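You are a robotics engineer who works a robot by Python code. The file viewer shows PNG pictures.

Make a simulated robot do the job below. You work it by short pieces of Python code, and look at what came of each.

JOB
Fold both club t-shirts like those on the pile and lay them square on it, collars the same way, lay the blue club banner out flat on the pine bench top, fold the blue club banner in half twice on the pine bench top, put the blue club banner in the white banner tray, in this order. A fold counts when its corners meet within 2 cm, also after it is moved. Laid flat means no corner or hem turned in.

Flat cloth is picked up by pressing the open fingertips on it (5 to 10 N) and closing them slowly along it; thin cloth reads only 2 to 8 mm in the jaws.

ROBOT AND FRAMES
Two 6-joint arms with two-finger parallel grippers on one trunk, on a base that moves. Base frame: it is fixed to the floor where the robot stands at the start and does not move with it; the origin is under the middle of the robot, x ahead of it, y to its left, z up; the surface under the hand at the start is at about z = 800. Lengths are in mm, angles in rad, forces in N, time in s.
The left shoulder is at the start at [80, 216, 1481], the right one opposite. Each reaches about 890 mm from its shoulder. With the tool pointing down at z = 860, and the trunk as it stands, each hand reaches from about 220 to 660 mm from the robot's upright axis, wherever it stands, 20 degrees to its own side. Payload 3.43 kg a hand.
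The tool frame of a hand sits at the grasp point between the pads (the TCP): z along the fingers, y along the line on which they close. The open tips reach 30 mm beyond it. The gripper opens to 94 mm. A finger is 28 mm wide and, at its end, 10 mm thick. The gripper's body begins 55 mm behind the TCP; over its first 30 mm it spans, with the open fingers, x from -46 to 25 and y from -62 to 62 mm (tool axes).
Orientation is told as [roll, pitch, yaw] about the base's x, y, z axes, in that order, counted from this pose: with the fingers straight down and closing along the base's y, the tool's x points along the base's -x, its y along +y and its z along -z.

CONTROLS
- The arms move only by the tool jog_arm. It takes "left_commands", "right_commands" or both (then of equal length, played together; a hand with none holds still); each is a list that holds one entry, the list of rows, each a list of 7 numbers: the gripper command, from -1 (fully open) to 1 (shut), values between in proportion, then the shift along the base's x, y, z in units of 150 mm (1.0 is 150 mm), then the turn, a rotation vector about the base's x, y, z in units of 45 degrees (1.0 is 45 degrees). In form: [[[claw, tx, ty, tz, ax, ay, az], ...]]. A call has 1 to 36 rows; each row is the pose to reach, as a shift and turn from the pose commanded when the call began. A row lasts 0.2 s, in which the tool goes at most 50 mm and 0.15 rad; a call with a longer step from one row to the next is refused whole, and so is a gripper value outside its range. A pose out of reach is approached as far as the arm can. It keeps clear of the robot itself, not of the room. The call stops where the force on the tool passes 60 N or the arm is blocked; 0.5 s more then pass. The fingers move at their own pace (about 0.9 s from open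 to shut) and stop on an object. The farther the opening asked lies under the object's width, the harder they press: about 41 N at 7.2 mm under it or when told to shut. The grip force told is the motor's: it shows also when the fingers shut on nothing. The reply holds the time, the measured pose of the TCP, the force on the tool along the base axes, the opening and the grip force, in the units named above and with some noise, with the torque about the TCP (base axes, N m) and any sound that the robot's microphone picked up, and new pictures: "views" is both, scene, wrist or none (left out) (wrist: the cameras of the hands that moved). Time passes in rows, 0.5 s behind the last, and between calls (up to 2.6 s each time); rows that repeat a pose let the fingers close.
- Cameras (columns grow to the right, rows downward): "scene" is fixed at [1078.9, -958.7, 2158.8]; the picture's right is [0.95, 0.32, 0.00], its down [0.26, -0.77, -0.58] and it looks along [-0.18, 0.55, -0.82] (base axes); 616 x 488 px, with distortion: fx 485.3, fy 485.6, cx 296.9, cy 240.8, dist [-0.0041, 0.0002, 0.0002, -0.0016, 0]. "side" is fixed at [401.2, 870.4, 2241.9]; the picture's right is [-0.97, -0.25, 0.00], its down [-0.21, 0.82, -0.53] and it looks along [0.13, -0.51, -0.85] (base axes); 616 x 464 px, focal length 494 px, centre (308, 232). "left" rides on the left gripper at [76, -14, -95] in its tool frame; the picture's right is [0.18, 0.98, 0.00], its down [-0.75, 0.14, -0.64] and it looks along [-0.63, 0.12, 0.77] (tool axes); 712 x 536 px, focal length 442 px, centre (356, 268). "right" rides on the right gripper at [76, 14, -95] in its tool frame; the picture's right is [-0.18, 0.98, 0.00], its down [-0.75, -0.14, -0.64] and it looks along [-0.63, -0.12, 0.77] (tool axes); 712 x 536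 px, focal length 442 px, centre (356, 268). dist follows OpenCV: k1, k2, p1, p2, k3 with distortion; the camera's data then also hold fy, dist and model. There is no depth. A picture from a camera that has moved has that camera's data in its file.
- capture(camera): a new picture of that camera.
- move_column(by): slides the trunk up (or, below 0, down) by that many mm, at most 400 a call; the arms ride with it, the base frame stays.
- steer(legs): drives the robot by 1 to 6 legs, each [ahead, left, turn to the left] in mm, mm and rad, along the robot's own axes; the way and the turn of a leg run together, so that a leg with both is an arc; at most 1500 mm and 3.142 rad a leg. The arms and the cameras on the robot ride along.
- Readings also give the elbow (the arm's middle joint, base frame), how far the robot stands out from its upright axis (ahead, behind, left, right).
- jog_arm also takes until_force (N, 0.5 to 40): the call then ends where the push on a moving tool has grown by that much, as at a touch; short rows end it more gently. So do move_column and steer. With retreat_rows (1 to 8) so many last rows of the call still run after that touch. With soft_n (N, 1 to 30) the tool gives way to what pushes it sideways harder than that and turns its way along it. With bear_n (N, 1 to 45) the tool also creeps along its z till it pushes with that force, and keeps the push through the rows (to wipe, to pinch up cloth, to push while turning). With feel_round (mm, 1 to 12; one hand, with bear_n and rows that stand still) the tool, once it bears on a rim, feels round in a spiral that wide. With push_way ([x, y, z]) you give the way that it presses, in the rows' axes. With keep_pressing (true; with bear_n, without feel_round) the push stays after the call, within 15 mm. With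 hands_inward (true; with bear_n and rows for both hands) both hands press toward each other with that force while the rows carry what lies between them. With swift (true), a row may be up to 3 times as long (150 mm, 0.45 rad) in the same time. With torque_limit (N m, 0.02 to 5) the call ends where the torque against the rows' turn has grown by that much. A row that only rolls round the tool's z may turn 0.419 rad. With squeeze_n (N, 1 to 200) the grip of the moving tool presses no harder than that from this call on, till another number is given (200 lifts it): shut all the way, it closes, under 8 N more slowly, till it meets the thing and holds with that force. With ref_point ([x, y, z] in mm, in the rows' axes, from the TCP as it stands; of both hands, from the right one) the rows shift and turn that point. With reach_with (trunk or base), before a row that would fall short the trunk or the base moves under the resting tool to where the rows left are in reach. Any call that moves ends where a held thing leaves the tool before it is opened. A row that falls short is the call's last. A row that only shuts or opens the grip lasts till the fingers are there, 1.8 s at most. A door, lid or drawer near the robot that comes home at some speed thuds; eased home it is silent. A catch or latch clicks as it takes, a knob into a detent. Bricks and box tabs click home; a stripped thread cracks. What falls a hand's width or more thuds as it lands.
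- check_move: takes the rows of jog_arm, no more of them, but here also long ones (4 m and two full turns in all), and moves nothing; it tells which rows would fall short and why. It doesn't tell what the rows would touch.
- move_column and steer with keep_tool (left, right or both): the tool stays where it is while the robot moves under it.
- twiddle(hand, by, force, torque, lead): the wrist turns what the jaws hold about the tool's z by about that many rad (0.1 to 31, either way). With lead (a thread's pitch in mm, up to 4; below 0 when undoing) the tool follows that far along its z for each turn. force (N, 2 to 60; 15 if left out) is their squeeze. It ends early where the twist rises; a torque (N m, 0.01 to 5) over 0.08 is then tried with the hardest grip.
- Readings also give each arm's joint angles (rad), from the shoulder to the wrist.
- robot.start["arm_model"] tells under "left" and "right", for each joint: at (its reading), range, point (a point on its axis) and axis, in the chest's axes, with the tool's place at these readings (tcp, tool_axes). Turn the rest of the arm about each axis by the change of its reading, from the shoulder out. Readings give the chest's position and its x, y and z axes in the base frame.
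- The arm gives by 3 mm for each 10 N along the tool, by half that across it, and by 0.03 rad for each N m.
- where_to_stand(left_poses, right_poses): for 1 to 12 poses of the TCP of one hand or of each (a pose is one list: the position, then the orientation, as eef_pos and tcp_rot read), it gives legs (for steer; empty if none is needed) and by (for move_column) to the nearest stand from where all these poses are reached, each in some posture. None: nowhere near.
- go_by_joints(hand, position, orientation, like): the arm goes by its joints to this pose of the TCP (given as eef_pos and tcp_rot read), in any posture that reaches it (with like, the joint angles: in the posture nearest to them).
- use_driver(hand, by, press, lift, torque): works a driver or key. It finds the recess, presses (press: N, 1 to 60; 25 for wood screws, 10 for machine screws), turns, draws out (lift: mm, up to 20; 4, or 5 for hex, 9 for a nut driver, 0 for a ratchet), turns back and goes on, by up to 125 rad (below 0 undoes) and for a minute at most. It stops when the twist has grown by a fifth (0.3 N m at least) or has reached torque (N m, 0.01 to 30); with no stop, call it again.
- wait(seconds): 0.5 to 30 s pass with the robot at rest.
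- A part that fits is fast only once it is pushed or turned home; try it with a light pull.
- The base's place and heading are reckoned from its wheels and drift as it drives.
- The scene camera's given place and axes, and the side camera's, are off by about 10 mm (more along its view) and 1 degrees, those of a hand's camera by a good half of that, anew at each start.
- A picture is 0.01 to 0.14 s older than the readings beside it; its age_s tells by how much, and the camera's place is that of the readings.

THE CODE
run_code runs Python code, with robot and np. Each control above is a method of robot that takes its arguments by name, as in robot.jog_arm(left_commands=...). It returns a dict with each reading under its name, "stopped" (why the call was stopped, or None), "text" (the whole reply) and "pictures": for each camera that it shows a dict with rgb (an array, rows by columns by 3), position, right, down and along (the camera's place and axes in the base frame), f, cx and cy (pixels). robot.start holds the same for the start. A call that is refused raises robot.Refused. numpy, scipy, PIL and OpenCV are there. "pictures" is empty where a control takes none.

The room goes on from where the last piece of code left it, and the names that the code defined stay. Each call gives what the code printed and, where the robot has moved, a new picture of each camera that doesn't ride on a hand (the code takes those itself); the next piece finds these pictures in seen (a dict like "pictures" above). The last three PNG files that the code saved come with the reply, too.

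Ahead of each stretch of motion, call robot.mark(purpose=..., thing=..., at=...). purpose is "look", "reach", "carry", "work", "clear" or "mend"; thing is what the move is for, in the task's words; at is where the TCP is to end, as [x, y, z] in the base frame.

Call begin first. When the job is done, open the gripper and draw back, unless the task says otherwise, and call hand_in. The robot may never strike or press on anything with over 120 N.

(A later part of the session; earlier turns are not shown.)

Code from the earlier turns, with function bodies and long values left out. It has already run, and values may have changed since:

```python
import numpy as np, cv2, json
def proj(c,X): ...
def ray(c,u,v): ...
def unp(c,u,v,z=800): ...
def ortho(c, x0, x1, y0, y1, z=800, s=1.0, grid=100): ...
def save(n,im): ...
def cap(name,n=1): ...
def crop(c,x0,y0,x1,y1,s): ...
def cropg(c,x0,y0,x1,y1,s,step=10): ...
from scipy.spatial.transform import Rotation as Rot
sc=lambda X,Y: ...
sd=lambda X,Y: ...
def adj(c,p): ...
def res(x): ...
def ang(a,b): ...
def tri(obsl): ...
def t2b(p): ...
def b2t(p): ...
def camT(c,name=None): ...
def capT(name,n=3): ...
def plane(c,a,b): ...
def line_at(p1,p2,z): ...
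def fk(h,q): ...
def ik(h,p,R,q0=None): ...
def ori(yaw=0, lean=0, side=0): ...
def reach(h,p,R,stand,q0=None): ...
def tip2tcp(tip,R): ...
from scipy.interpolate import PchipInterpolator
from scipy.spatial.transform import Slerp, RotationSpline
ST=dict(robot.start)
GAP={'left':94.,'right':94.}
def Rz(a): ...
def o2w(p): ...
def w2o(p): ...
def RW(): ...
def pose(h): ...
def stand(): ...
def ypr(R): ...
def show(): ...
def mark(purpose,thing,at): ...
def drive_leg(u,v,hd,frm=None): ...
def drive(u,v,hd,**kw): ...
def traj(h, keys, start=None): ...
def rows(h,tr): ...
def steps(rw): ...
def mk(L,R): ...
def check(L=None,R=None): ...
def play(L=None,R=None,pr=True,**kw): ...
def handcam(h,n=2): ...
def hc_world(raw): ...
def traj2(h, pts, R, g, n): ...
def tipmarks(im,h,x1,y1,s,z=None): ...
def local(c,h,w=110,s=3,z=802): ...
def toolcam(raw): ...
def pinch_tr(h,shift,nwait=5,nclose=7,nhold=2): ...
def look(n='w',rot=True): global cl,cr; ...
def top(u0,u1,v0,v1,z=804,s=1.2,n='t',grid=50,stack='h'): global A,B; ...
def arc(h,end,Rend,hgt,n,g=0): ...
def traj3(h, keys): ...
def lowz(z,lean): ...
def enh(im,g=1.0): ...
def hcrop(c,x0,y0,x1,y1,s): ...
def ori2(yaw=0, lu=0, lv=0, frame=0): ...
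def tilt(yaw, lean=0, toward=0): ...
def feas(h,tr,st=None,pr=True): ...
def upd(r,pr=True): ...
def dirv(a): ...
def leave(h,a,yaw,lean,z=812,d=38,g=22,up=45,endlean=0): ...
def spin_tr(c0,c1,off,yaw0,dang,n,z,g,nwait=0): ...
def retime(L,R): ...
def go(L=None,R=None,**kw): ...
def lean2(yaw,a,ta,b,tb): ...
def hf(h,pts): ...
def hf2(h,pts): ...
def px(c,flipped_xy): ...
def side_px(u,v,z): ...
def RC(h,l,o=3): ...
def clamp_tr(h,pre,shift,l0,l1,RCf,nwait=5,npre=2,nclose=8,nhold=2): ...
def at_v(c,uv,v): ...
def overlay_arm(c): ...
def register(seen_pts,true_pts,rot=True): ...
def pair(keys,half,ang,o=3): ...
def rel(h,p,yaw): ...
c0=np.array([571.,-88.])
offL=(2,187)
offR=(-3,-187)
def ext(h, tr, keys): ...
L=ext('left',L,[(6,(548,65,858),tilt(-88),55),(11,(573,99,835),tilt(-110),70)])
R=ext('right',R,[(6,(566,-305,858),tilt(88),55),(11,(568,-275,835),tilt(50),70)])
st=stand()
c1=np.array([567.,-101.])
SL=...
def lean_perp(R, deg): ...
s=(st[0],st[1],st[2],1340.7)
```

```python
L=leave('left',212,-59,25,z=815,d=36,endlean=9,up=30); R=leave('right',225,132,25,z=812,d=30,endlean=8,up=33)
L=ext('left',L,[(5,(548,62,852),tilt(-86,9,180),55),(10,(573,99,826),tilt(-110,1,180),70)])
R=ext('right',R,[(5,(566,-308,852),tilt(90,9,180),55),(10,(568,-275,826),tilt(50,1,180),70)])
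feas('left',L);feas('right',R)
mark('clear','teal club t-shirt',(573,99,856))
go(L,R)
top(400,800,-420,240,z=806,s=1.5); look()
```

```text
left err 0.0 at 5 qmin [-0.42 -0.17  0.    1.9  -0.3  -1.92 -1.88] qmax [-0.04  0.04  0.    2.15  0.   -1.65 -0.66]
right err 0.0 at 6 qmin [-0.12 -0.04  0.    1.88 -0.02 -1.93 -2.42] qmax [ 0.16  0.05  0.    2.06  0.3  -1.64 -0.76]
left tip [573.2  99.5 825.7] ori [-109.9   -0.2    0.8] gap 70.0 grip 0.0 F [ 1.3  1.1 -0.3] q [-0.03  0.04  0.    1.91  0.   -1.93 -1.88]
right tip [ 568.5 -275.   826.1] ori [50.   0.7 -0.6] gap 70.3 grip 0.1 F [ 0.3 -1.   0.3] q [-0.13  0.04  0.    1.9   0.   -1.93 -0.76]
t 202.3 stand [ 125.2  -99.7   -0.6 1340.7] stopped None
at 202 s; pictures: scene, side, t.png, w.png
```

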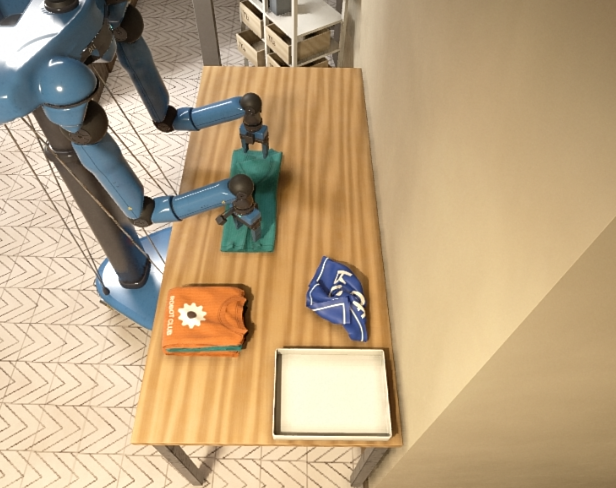

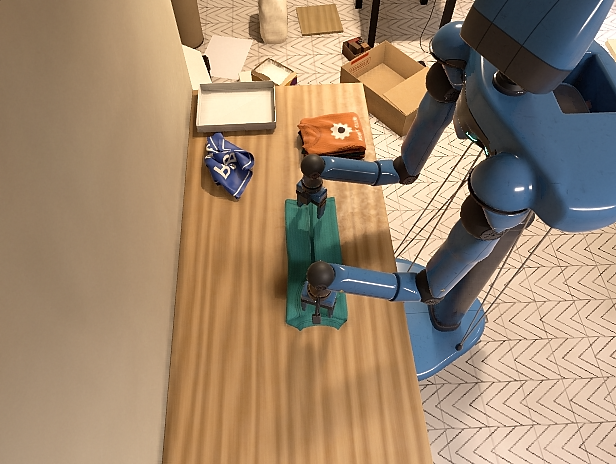

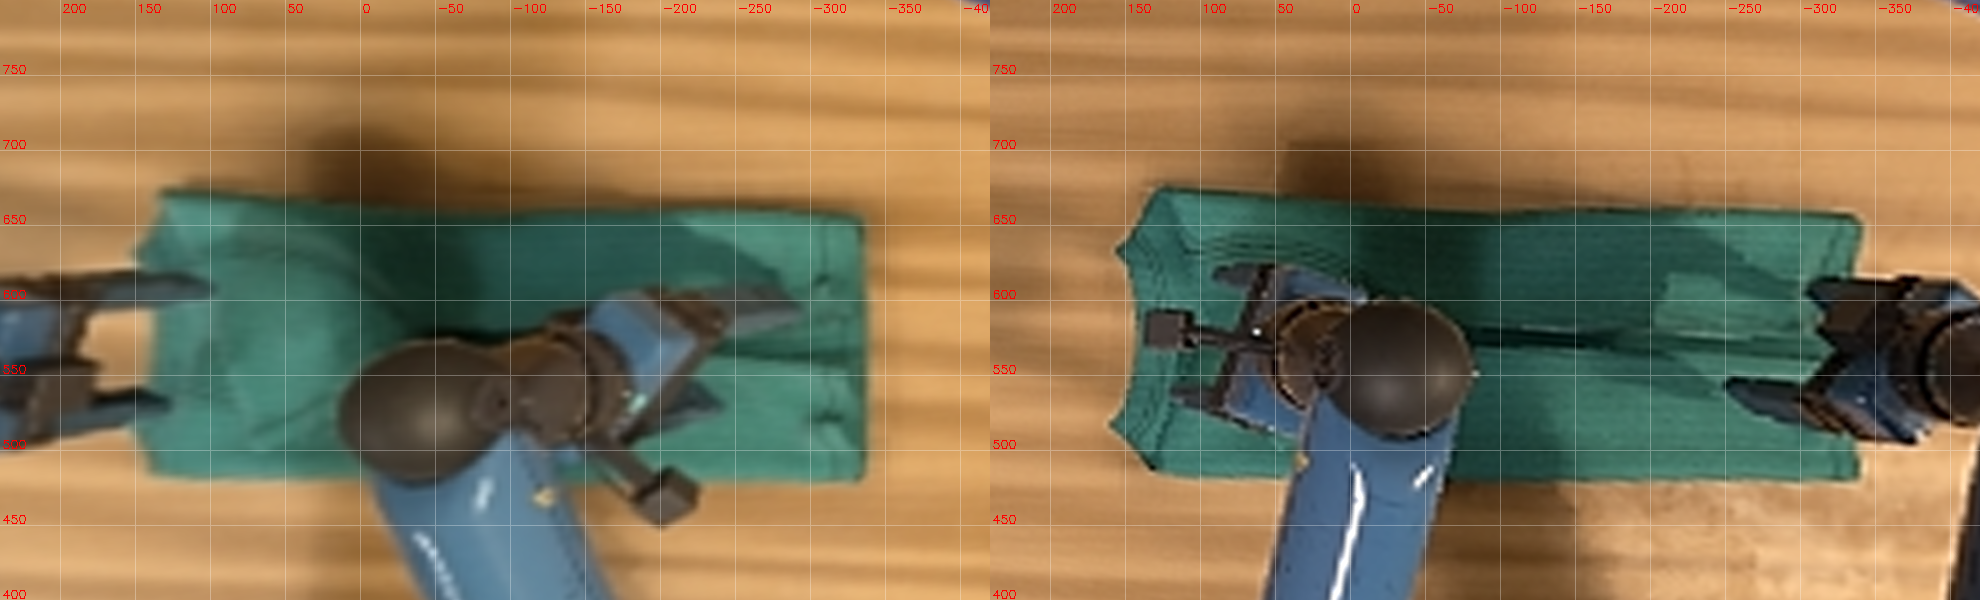

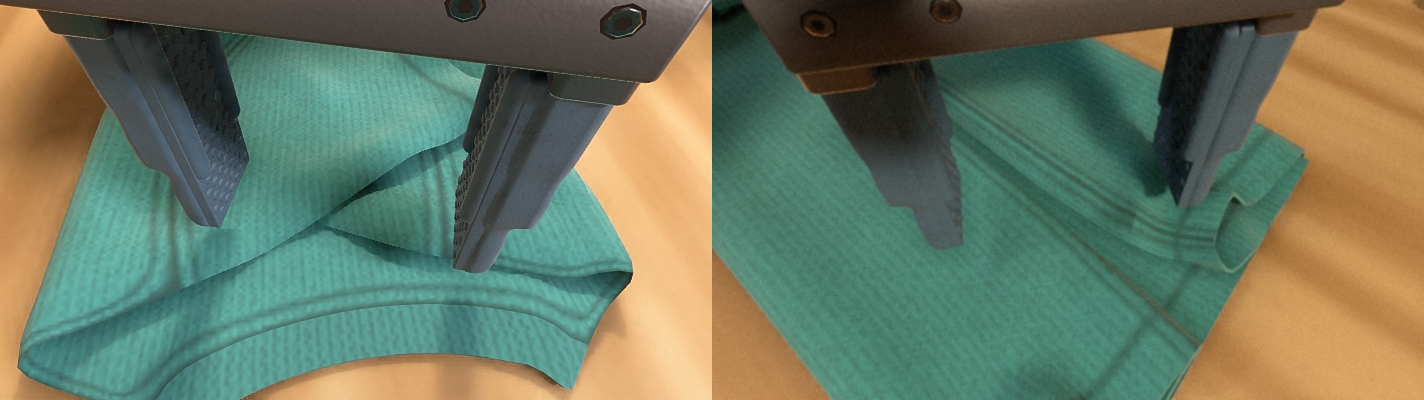

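```python
c0=np.array([571.,-88.]); c1=np.array([567.,-101.])
SL=spin_tr(c0,c1,offL,-110,93,18,817,70,nwait=6); SR=spin_tr(c0,c1,offR,50,93,18,817,70,nwait=6)
mark('work','teal club t-shirt',SL[-1][0])
r=go(SL,SR,bear_n=4)
top(280,880,-330,130,z=806,s=1.5); look()
```

```text
left tip [ 379.6 -108.1  805.5] ori [-16.7  -0.1   0.1] gap 70.3 grip 0.1 F [1.6 1.6 2.9] q [-0.91 -0.19  0.    2.08  0.   -1.89  0.63]
right tip [754.1 -94.4 804.7] ori [143.1  -0.1   0.2] gap 70.3 grip 0.1 F [-0.2 -2.1  4.7] q [-0.4   0.78  0.    0.69 -0.   -1.47 -2.11]
t 207.8 stand [ 125.3  -99.7   -0.6 1340.7] stopped None
at 208 s; pictures: scene, side, t.png, w.png
```

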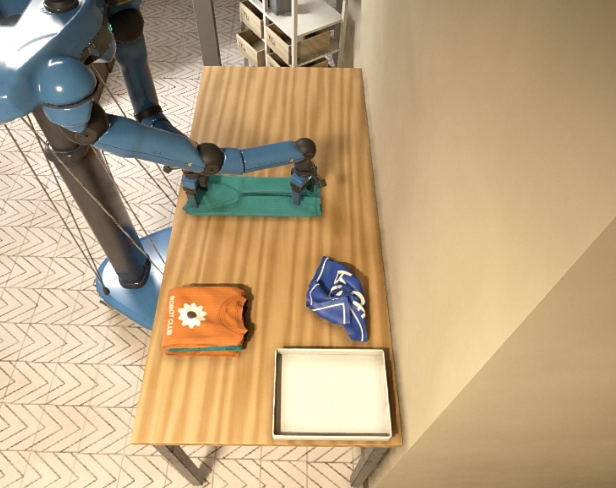

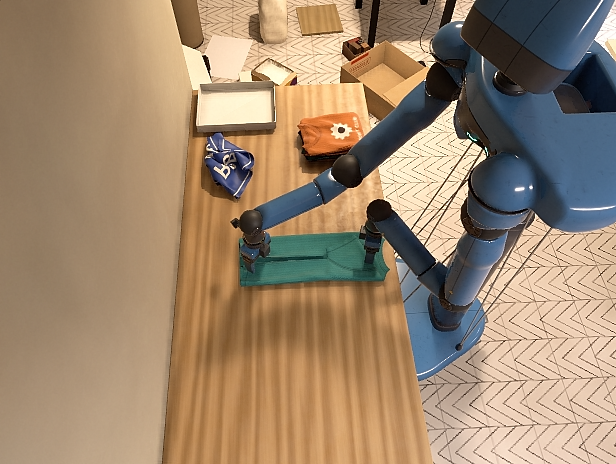

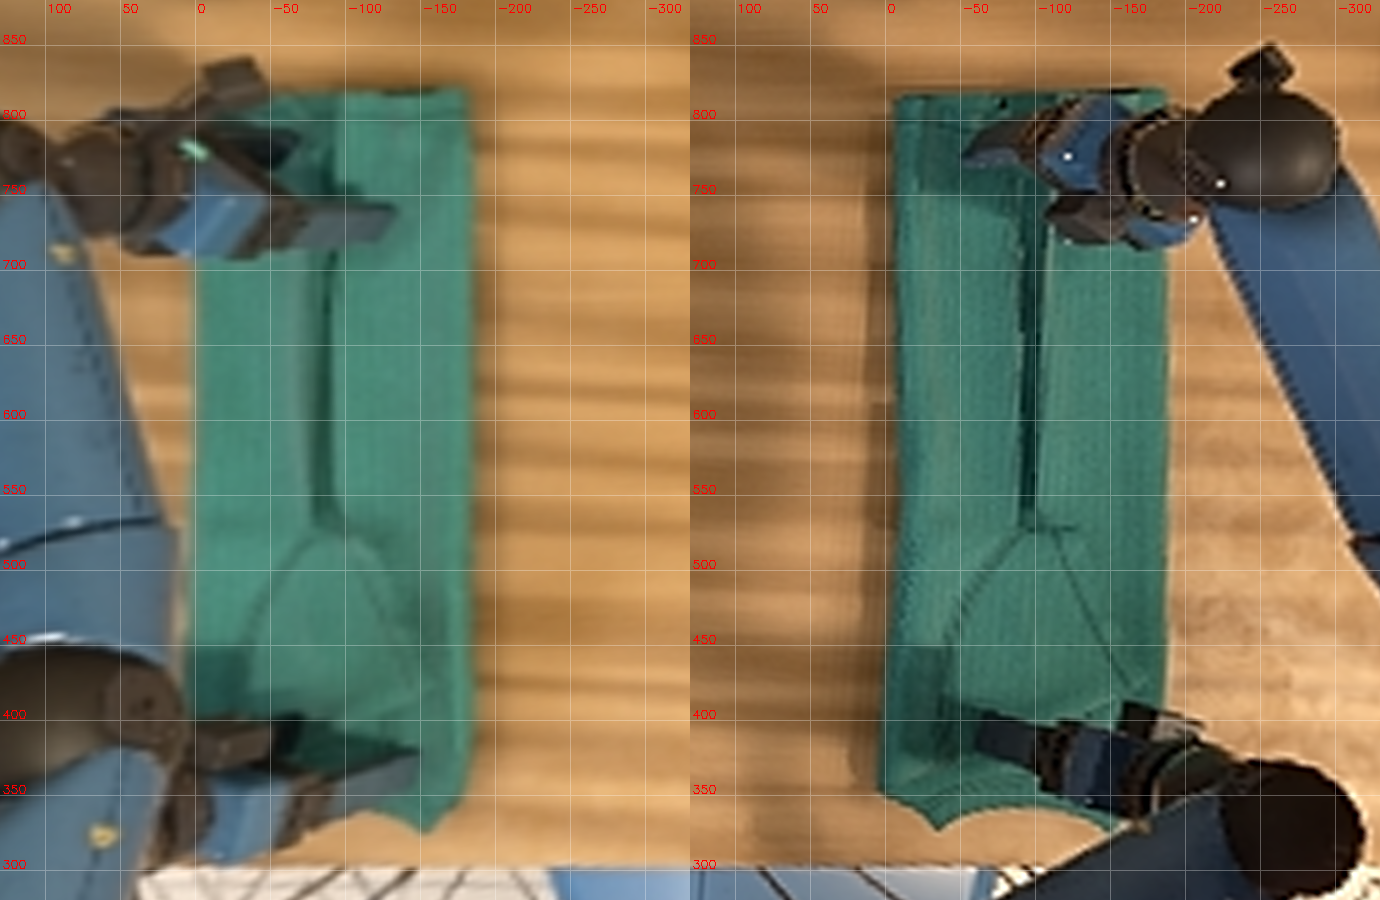

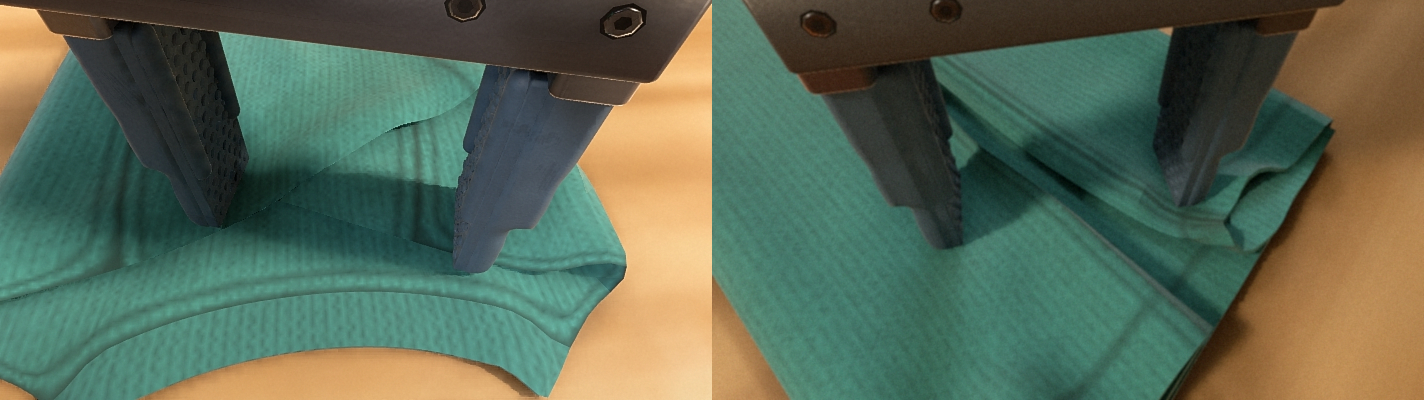

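```python
st=stand()
def perr(u,z,l,H,half=58,vc=-94,o=3,su=None):
    e=[]
    for h,sg in(('left',1),('right',-1)):
        yaw,ta=(-90,90) if sg>0 else (90,-90)
        R=lean2(yaw,o,ta,l,180); p=np.array([u,vc+sg*half,z])
        q,er=reach(h,tip2tcp(p,R),R,(st[0] if su is None else su,st[1],st[2],H),np.array(ST[h+'_joint angles'])); e.append(er)
    return round(float(max(e)),1)
for H in (1220,1240,1260,1280):
    print(H,[perr(u,z,l,H) for u,z,l in((811,801,-6),(802,801,-8),(793,801,-11))], 'min lean:',[next((l for l in range(-10,70,2) if perr(u,z,l,H)<0.3),None) for u,z in((745,880),(660,950),(580,978),(490,940),(420,870),(377,825),(340,822))])
A=capT('scene');B=capT('side'); cr=handcam('right',2); cl=handcam('left',2)
save('l',np.hstack([local(cr,'right',w=110,s=3,z=805),local(cl,'left',w=110,s=3,z=805)]))
```

```text
1220 [0.0, 0.0, 0.0] min lean: [14, 36, None, None, 60, 46, 44]
1240 [0.0, 0.0, 1.0] min lean: [10, 32, 42, None, 54, 38, 38]
1260 [3.4, 3.0, 5.5] min lean: [4, 30, 38, 64, 46, 12, 26]
1280 [8.2, 7.9, 10.4] min lean: [-2, 26, 36, 58, 18, 8, 4]
at 208 s; pictures: l.png
```

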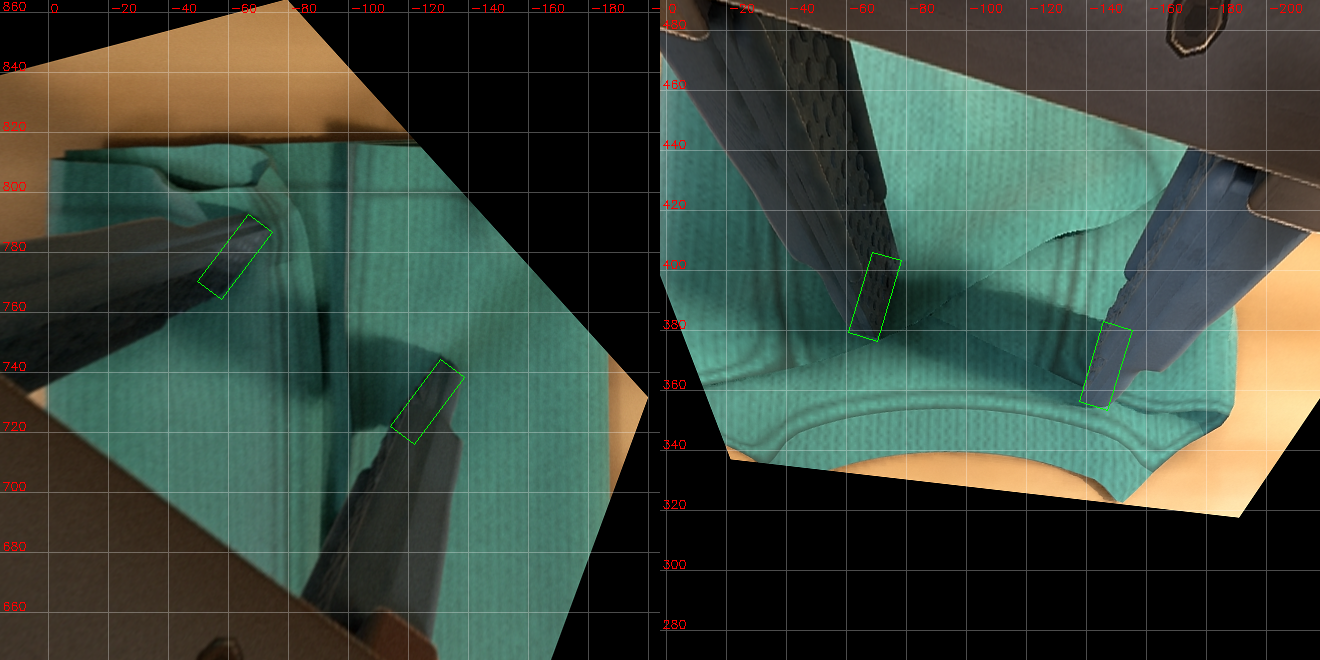

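```python
def RH(h,l,o=3,ang=0):
    yaw,ta=(-90+ang,90+ang) if h=='left' else (90+ang,-90+ang)
    return lean2(yaw,o,ta,l,180+ang)
pL=np.array([807,-36,817.]); pR=np.array([810,-152,817.]); dz=100
L=traj3('left',[(2,(381,-107,830),tilt(-18,3,180),70),(6,(480,-50,868),tilt(-45,14,180),60),(11,(680,-20,900),tilt(-78,10,180),45),(16,pL+[0,0,dz],RH('left',-6),36)])
R=traj3('right',[(2,(754,-95,830),tilt(142),70),(6,(765,-135,875),tilt(122),60),(11,(792,-158,905),tilt(98),45),(16,pR+[0,0,dz],RH('right',-6),36)])
feas('left',L);feas('right',R)
mark('reach','teal club t-shirt',(808,-94,847))
go(L,R)
upd(robot.move_column(by=-dz)); show()
look(); save('l',np.hstack([local(cl,'left',w=90,s=3,z=805),local(cr,'right',w=90,s=3,z=805)]))
```

```text
left err 0.0 at 13 qmin [-0.93 -0.2   0.    0.66 -0.15 -1.94 -1.34] qmax [-0.21  0.97  0.    2.24  0.07 -1.72  0.62]
right err 0.0 at 7 qmin [-0.39  0.73  0.    0.5  -0.   -1.75 -2.1 ] qmax [-0.25  1.05  0.    0.99  0.08 -1.52 -1.33]
left tip [807.5 -36.6 915.5] ori [-90.2   3.3  -6.1] gap 35.3 grip 0.0 F [ 1.9 -1.   0.8] q [-0.21  0.96  0.    0.68  0.08 -1.74 -1.35]
right tip [ 809.8 -152.1  915.2] ori [89.7  2.9  5.9] gap 37.6 grip 0.1 F [1.3 1.1 0.4] q [-0.25  1.03  0.    0.54  0.07 -1.66 -1.33]
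t 211.6 stand [ 125.2  -99.7   -0.6 1340.7] stopped None
left tip [807.6 -37.  816.1] ori [-90.2   3.3  -6.1] gap 35.3 grip 0.0 F [ 2.2  0.3 -1.2] q [-0.21  0.96  0.    0.68  0.08 -1.74 -1.35]
right tip [ 809.7 -151.8  816.2] ori [89.8  2.9  5.9] gap 37.6 grip 0.1 F [ 1.   1.7 -1.3] q [-0.25  1.03  0.    0.55  0.07 -1.66 -1.33]
t 213.4 stand [ 125.3  -99.7   -0.6 1241.1] stopped None
at 213 s; pictures: scene, side, w.png, l.png
```

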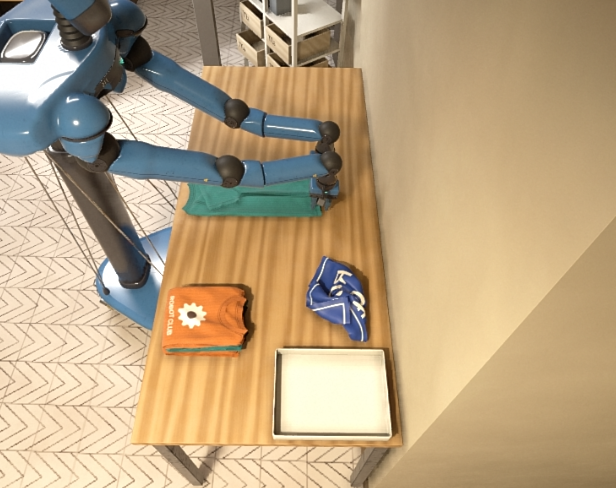

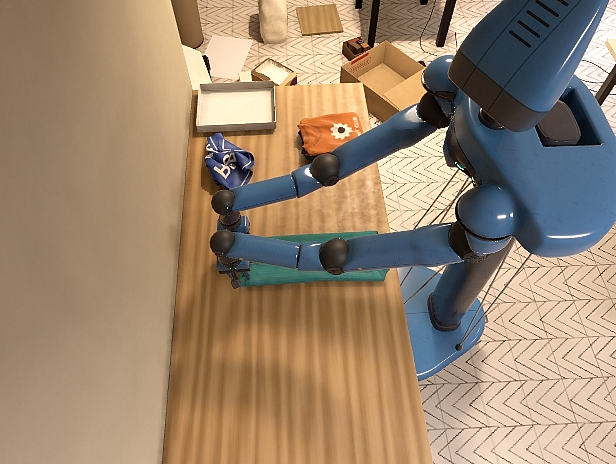

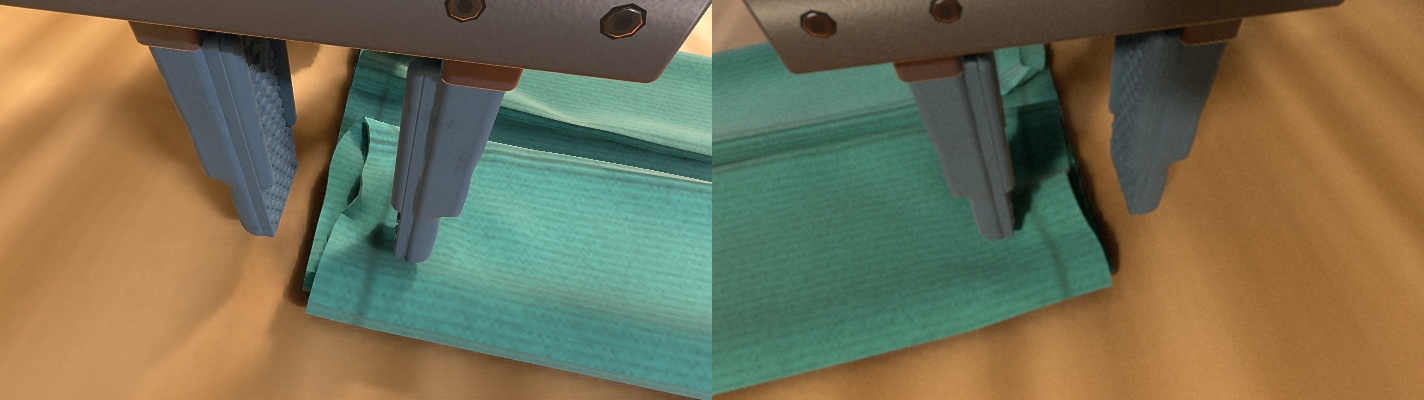

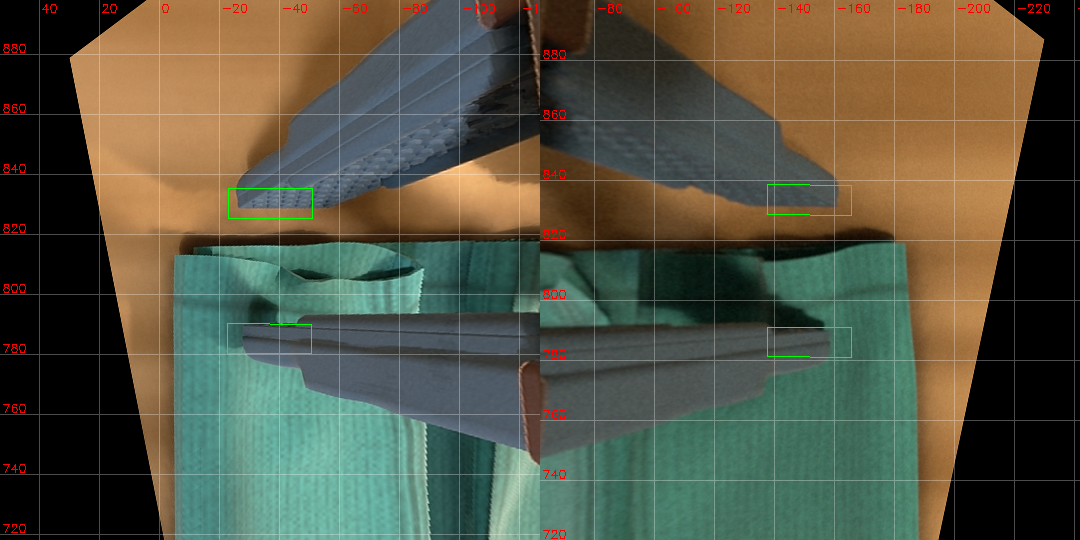

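```python
GAP['left']=36;GAP['right']=36
def clamp2(h,z0,shift,l0,l1,RCf,nwait=5,nclose=8,nhold=2):
    p,R=pose(h); g=GAP[h]; p=np.r_[p[:2],z0]; tr=[(p,RCf(h,l0),g)]*nwait
    for i in range(1,nclose+1):
        s=i/nclose; gg=g*(1-s)
        tr.append((p+np.array(shift)*s,RCf(h,l0+(l1-l0)*s),gg if gg>=12 else 0))
    return tr+[tr[-1]]*nhold
L=clamp2('left',811,(-16,0,0),-6,-11,RH); R=clamp2('right',811,(-16,0,0),-6,-11,RH)
mark('work','teal club t-shirt',(792,-94,832))
go(L,R,bear_n=9); look()
```

```text
| left_mean force: [6.83, -0.2, 7.89] | right_mean force: [3.93, 2.36, 8.04]
left tip [791.7 -38.  803.1] ori [-89.4   2.7 -10.5] gap 5.0 grip 8.1 F [ 6.9 -1.   9.8] q [-0.21  0.99  0.    0.56  0.09 -1.73 -1.34]
right tip [ 794.7 -151.2  803.6] ori [89.3  3.1 10.4] gap 5.0 grip 6.1 F [4.6 1.3 7.9] q [-0.25  1.12  0.    0.3   0.1  -1.59 -1.33]
t 216.7 stand [ 125.3  -99.7   -0.6 1241.1] stopped None
at 217 s; pictures: scene, side, w.png
```

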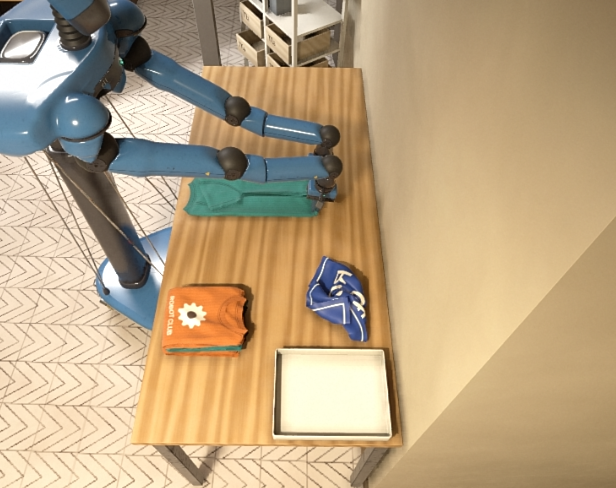

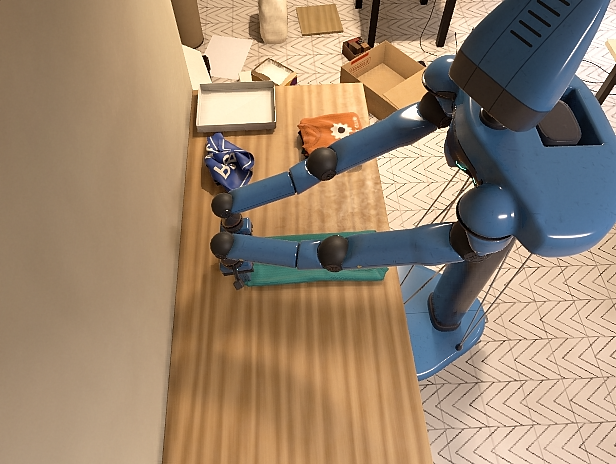

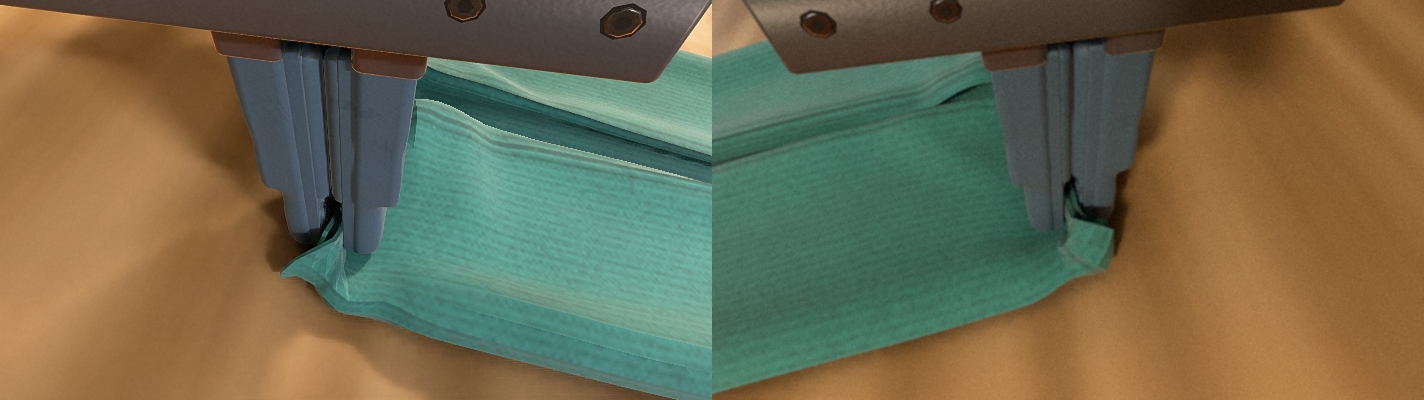

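```python
L,R=pair([(2,(785,-94.5,826),-4,0),(5,(750,-94.5,866),11,0),(8,(692,-94.5,888),22,0),(11,(630,-94.5,890),28,0)],57,0)
feas('left',L);feas('right',R)
mark('work','teal club t-shirt',(377,-94,855))
go(L,R)
upd(robot.move_column(by=97)); show()
look(); top(280,880,-330,130,z=806,s=1.3)
```

```text
left err 0.0 at 1 qmin [-0.41  0.17  0.    0.78 -0.15 -1.95 -1.33] qmax [-0.22  0.91  0.    2.22  0.08 -1.8  -1.25]
right err 0.0 at 0 qmin [-0.46  0.19  0.    0.69 -0.17 -1.94 -1.31] qmax [-0.25  0.95  0.    2.19  0.08 -1.75 -1.23]
left tip [628.5 -37.4 883.6] ori [-91.4   2.8  27.4] gap 4.3 grip 4.1 F [ 1.1 -1.   0.6] q [-0.41  0.16  0.    2.22 -0.15 -1.91 -1.24]
right tip [ 628.1 -152.2  884.7] ori [ 91.2   2.5 -27.5] gap 4.6 grip 4.3 F [-0.5  0.  -1.2] q [-0.47  0.18  0.    2.19 -0.17 -1.91 -1.22]
t 219.6 stand [ 125.4  -99.6   -0.6 1241. ] stopped None
left tip [628.6 -36.7 980.8] ori [-91.4   2.8  27.4] gap 4.3 grip 4.3 F [ 3.  -0.5 -0.2] q [-0.41  0.16  0.    2.22 -0.15 -1.91 -1.24]
right tip [ 627.9 -152.1  981.5] ori [ 91.2   2.5 -27.4] gap 4.3 grip 5.0 F [ 0.3 -0.2 -0.9] q [-0.47  0.18  0.    2.19 -0.17 -1.91 -1.22]
t 221.3 stand [ 125.2  -99.7   -0.6 1337.7] stopped None
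at 222 s; pictures: scene, side, w.png, t.png
```

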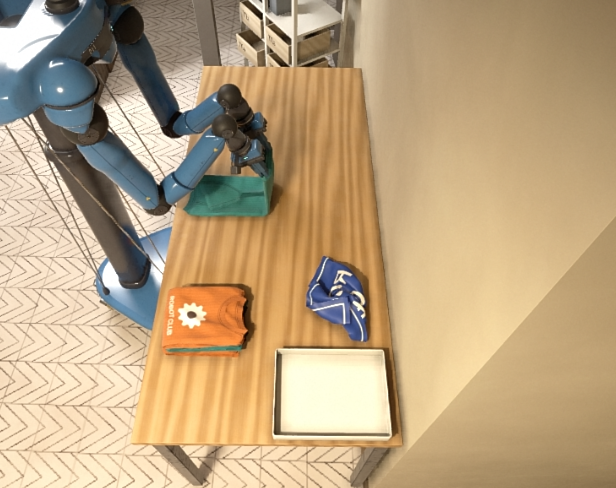

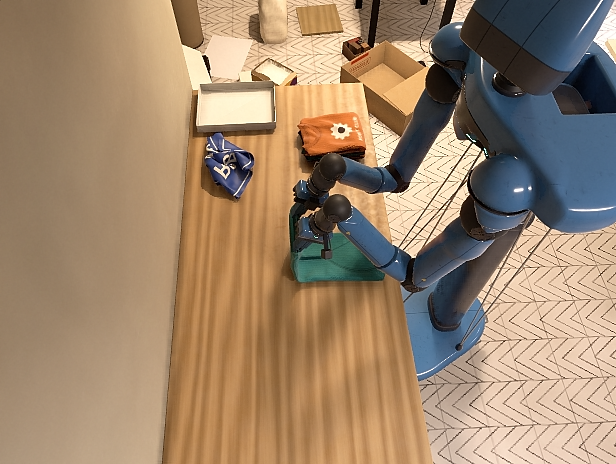

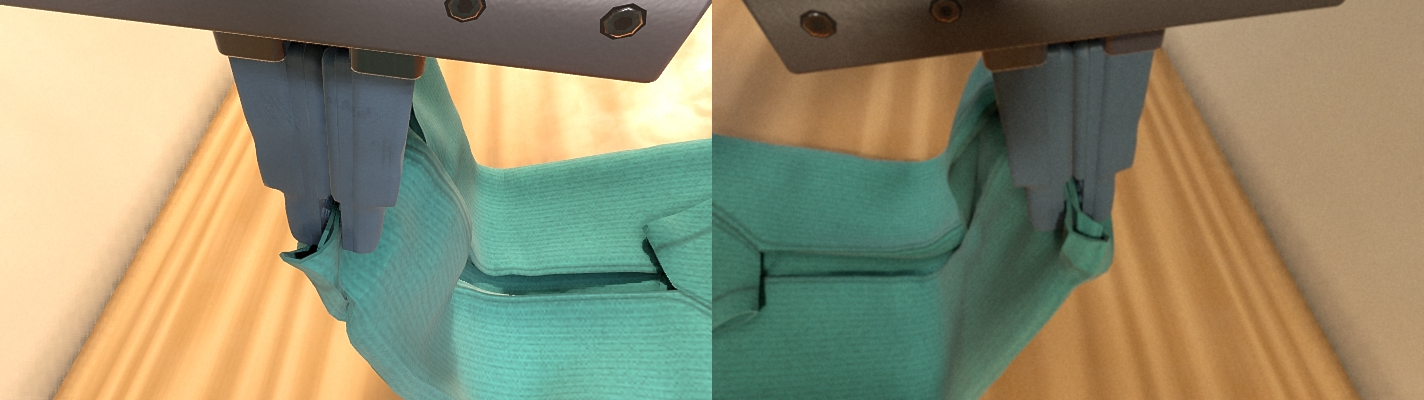

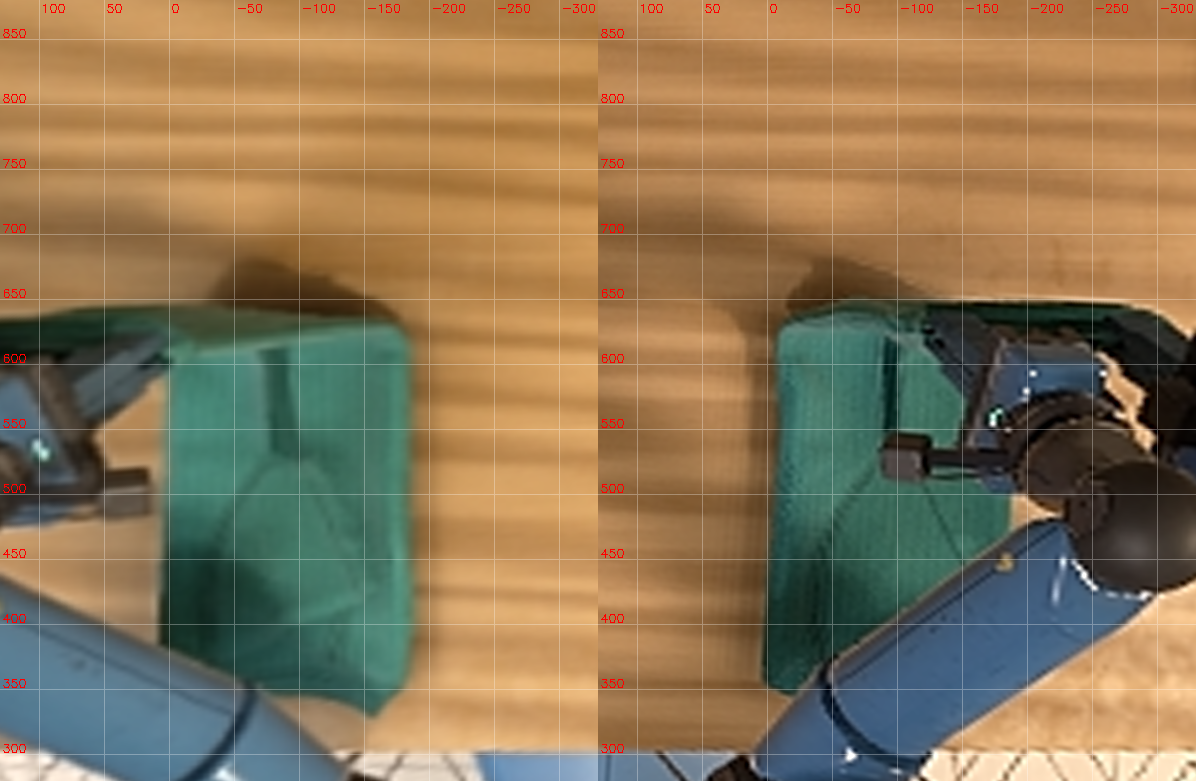

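```python
L,R=pair([(2,(580,-94,972),28,0),(5,(495,-93,928),25,0),(8,(425,-92,866),19,0),(11,(376,-91.5,827),15,0)],57,0)
feas('left',L);feas('right',R)
go(L,R)
look(); top(280,680,-280,100,z=815,s=1.6)
save('l',np.hstack([local(cl,'left',w=90,s=3,z=806),local(cr,'right',w=90,s=3,z=806)]))
```

```text
left err 0.0 at 4 qmin [-0.89 -0.5   0.    2.27 -0.22 -1.91 -1.23] qmax [-0.44  0.11  0.    2.44 -0.16 -1.64 -0.7 ]
right err 0.0 at 4 qmin [-0.95 -0.44  0.    2.25 -0.23 -1.91 -1.2 ] qmax [-0.49  0.13  0.    2.41 -0.18 -1.67 -0.67]
left tip [375.7 -34.6 827.3] ori [-91.    2.7  15.1] gap 4.3 grip 4.9 F [ 3.3 -1.7  0. ] q [-0.91 -0.5   0.    2.35 -0.18 -1.65 -0.69]
right tip [ 375.1 -148.7  827.6] ori [ 90.9   2.9 -15.2] gap 4.6 grip 4.6 F [ 0.8 -0.5  1.7] q [-0.97 -0.45  0.    2.32 -0.18 -1.67 -0.66]
t 224.2 stand [ 125.3  -99.7   -0.6 1337.7] stopped None
at 225 s; pictures: scene, side, w.png, t.png, l.png
```

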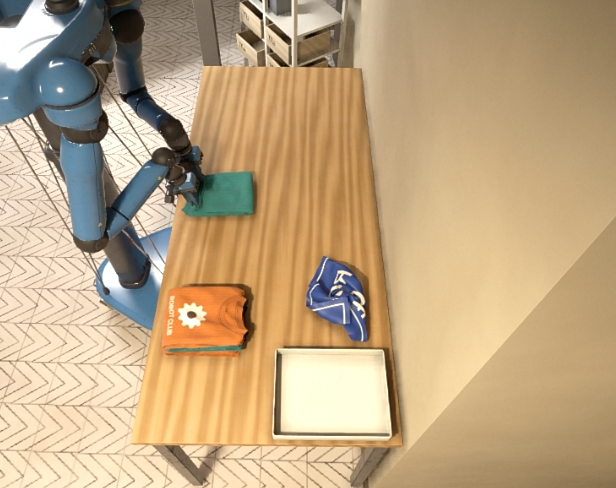

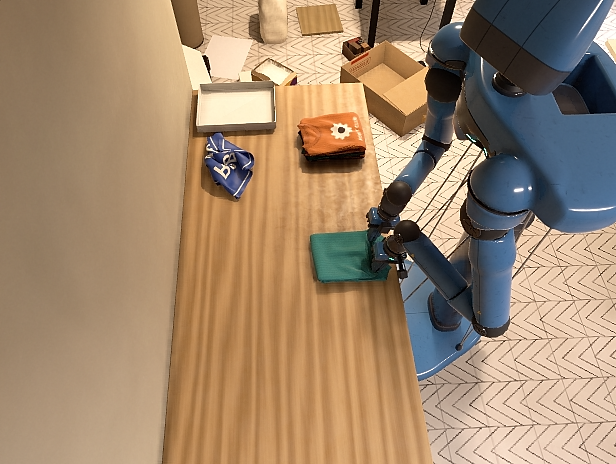

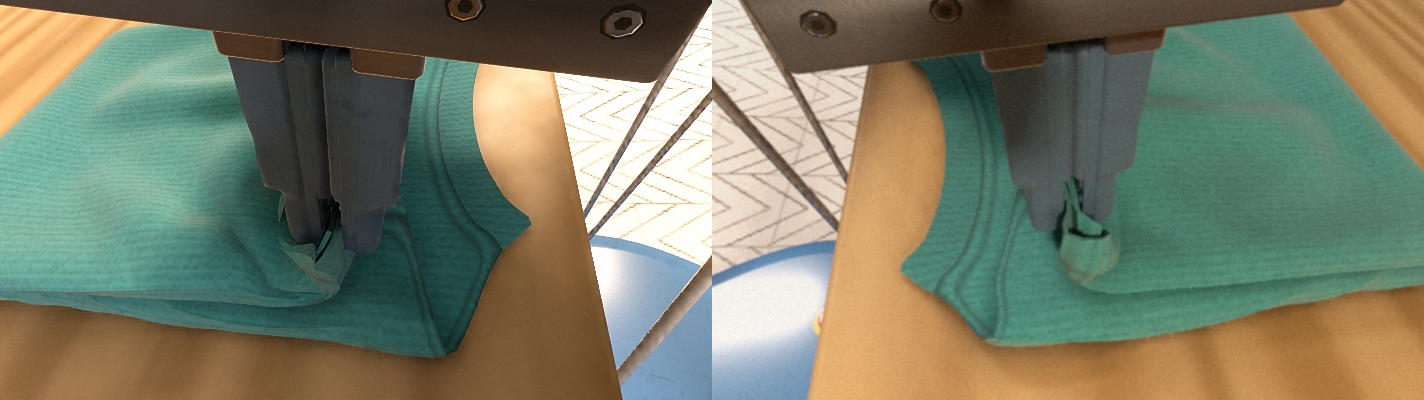

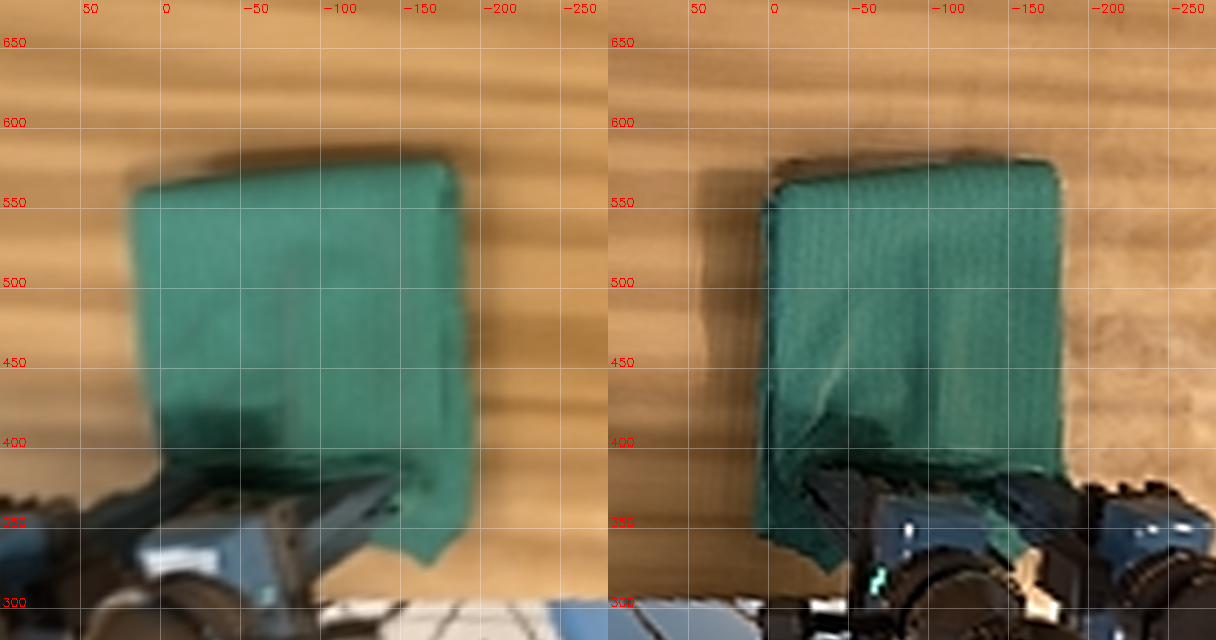

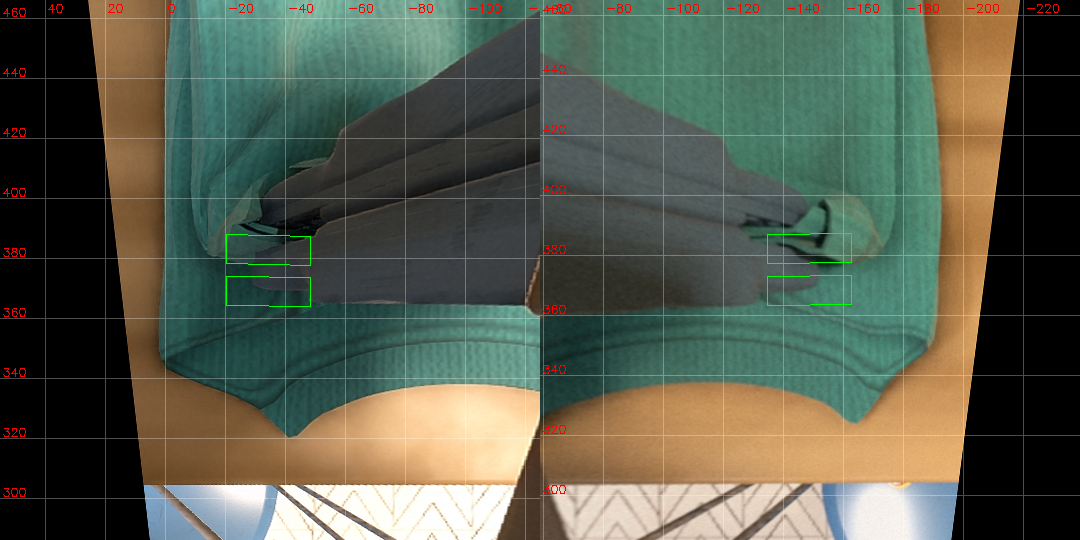

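```python
L,R=pair([(2,(366,-92,825),15,0)],57.5,0.8)
def pair_ext(L,R,keys,ang,o=3):
    out=[]
    for h,sg,tr in(('left',1,L),('right',-1,R)):
        out.append(ext(h,tr,[(n,np.array(p,float)+sg*half*dirv(90+ang),RH(h,l,o,ang),g) for n,p,l,g,half in keys]))
    return out
L,R=pair_ext(L,R,[(1,(365,-92,825),15,14,57.5),(2,(360,-92,824),14,22,59),(6,(342,-93,820),10,54,68)],0.8)
feas('left',L);feas('right',R)
mark('work','teal club t-shirt',(342,-93,850))
go(L,R)
look(); top(280,680,-280,100,z=815,s=1.6)
save('l',np.hstack([local(cl,'left',w=90,s=3,z=804),local(cr,'right',w=90,s=3,z=804)]))
```

```text
left err 0.0 at 1 qmin [-0.95 -0.55  0.    2.35 -0.19 -1.67 -0.67] qmax [-0.92 -0.51  0.    2.37 -0.11 -1.64 -0.63]
right err 0.0 at 3 qmin [-0.99 -0.5   0.    2.32 -0.18 -1.69 -0.66] qmax [-0.97 -0.46  0.    2.34 -0.11 -1.66 -0.64]
left tip [340.3 -24.8 819.9] ori [-89.4   3.1   9.9] gap 54.1 grip 0.0 F [ 3.4 -0.1 -0.6] q [-0.95 -0.56  0.    2.37 -0.11 -1.67 -0.61]
right tip [ 343.5 -160.6  820.2] ori [ 91.2   3.1 -10. ] gap 53.5 grip 0.0 F [0.7 0.2 0. ] q [-0.98 -0.51  0.    2.35 -0.11 -1.69 -0.64]
t 226.6 stand [ 125.3  -99.7   -0.6 1337.7] stopped None
at 227 s; pictures: scene, side, w.png, t.png, l.png
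```

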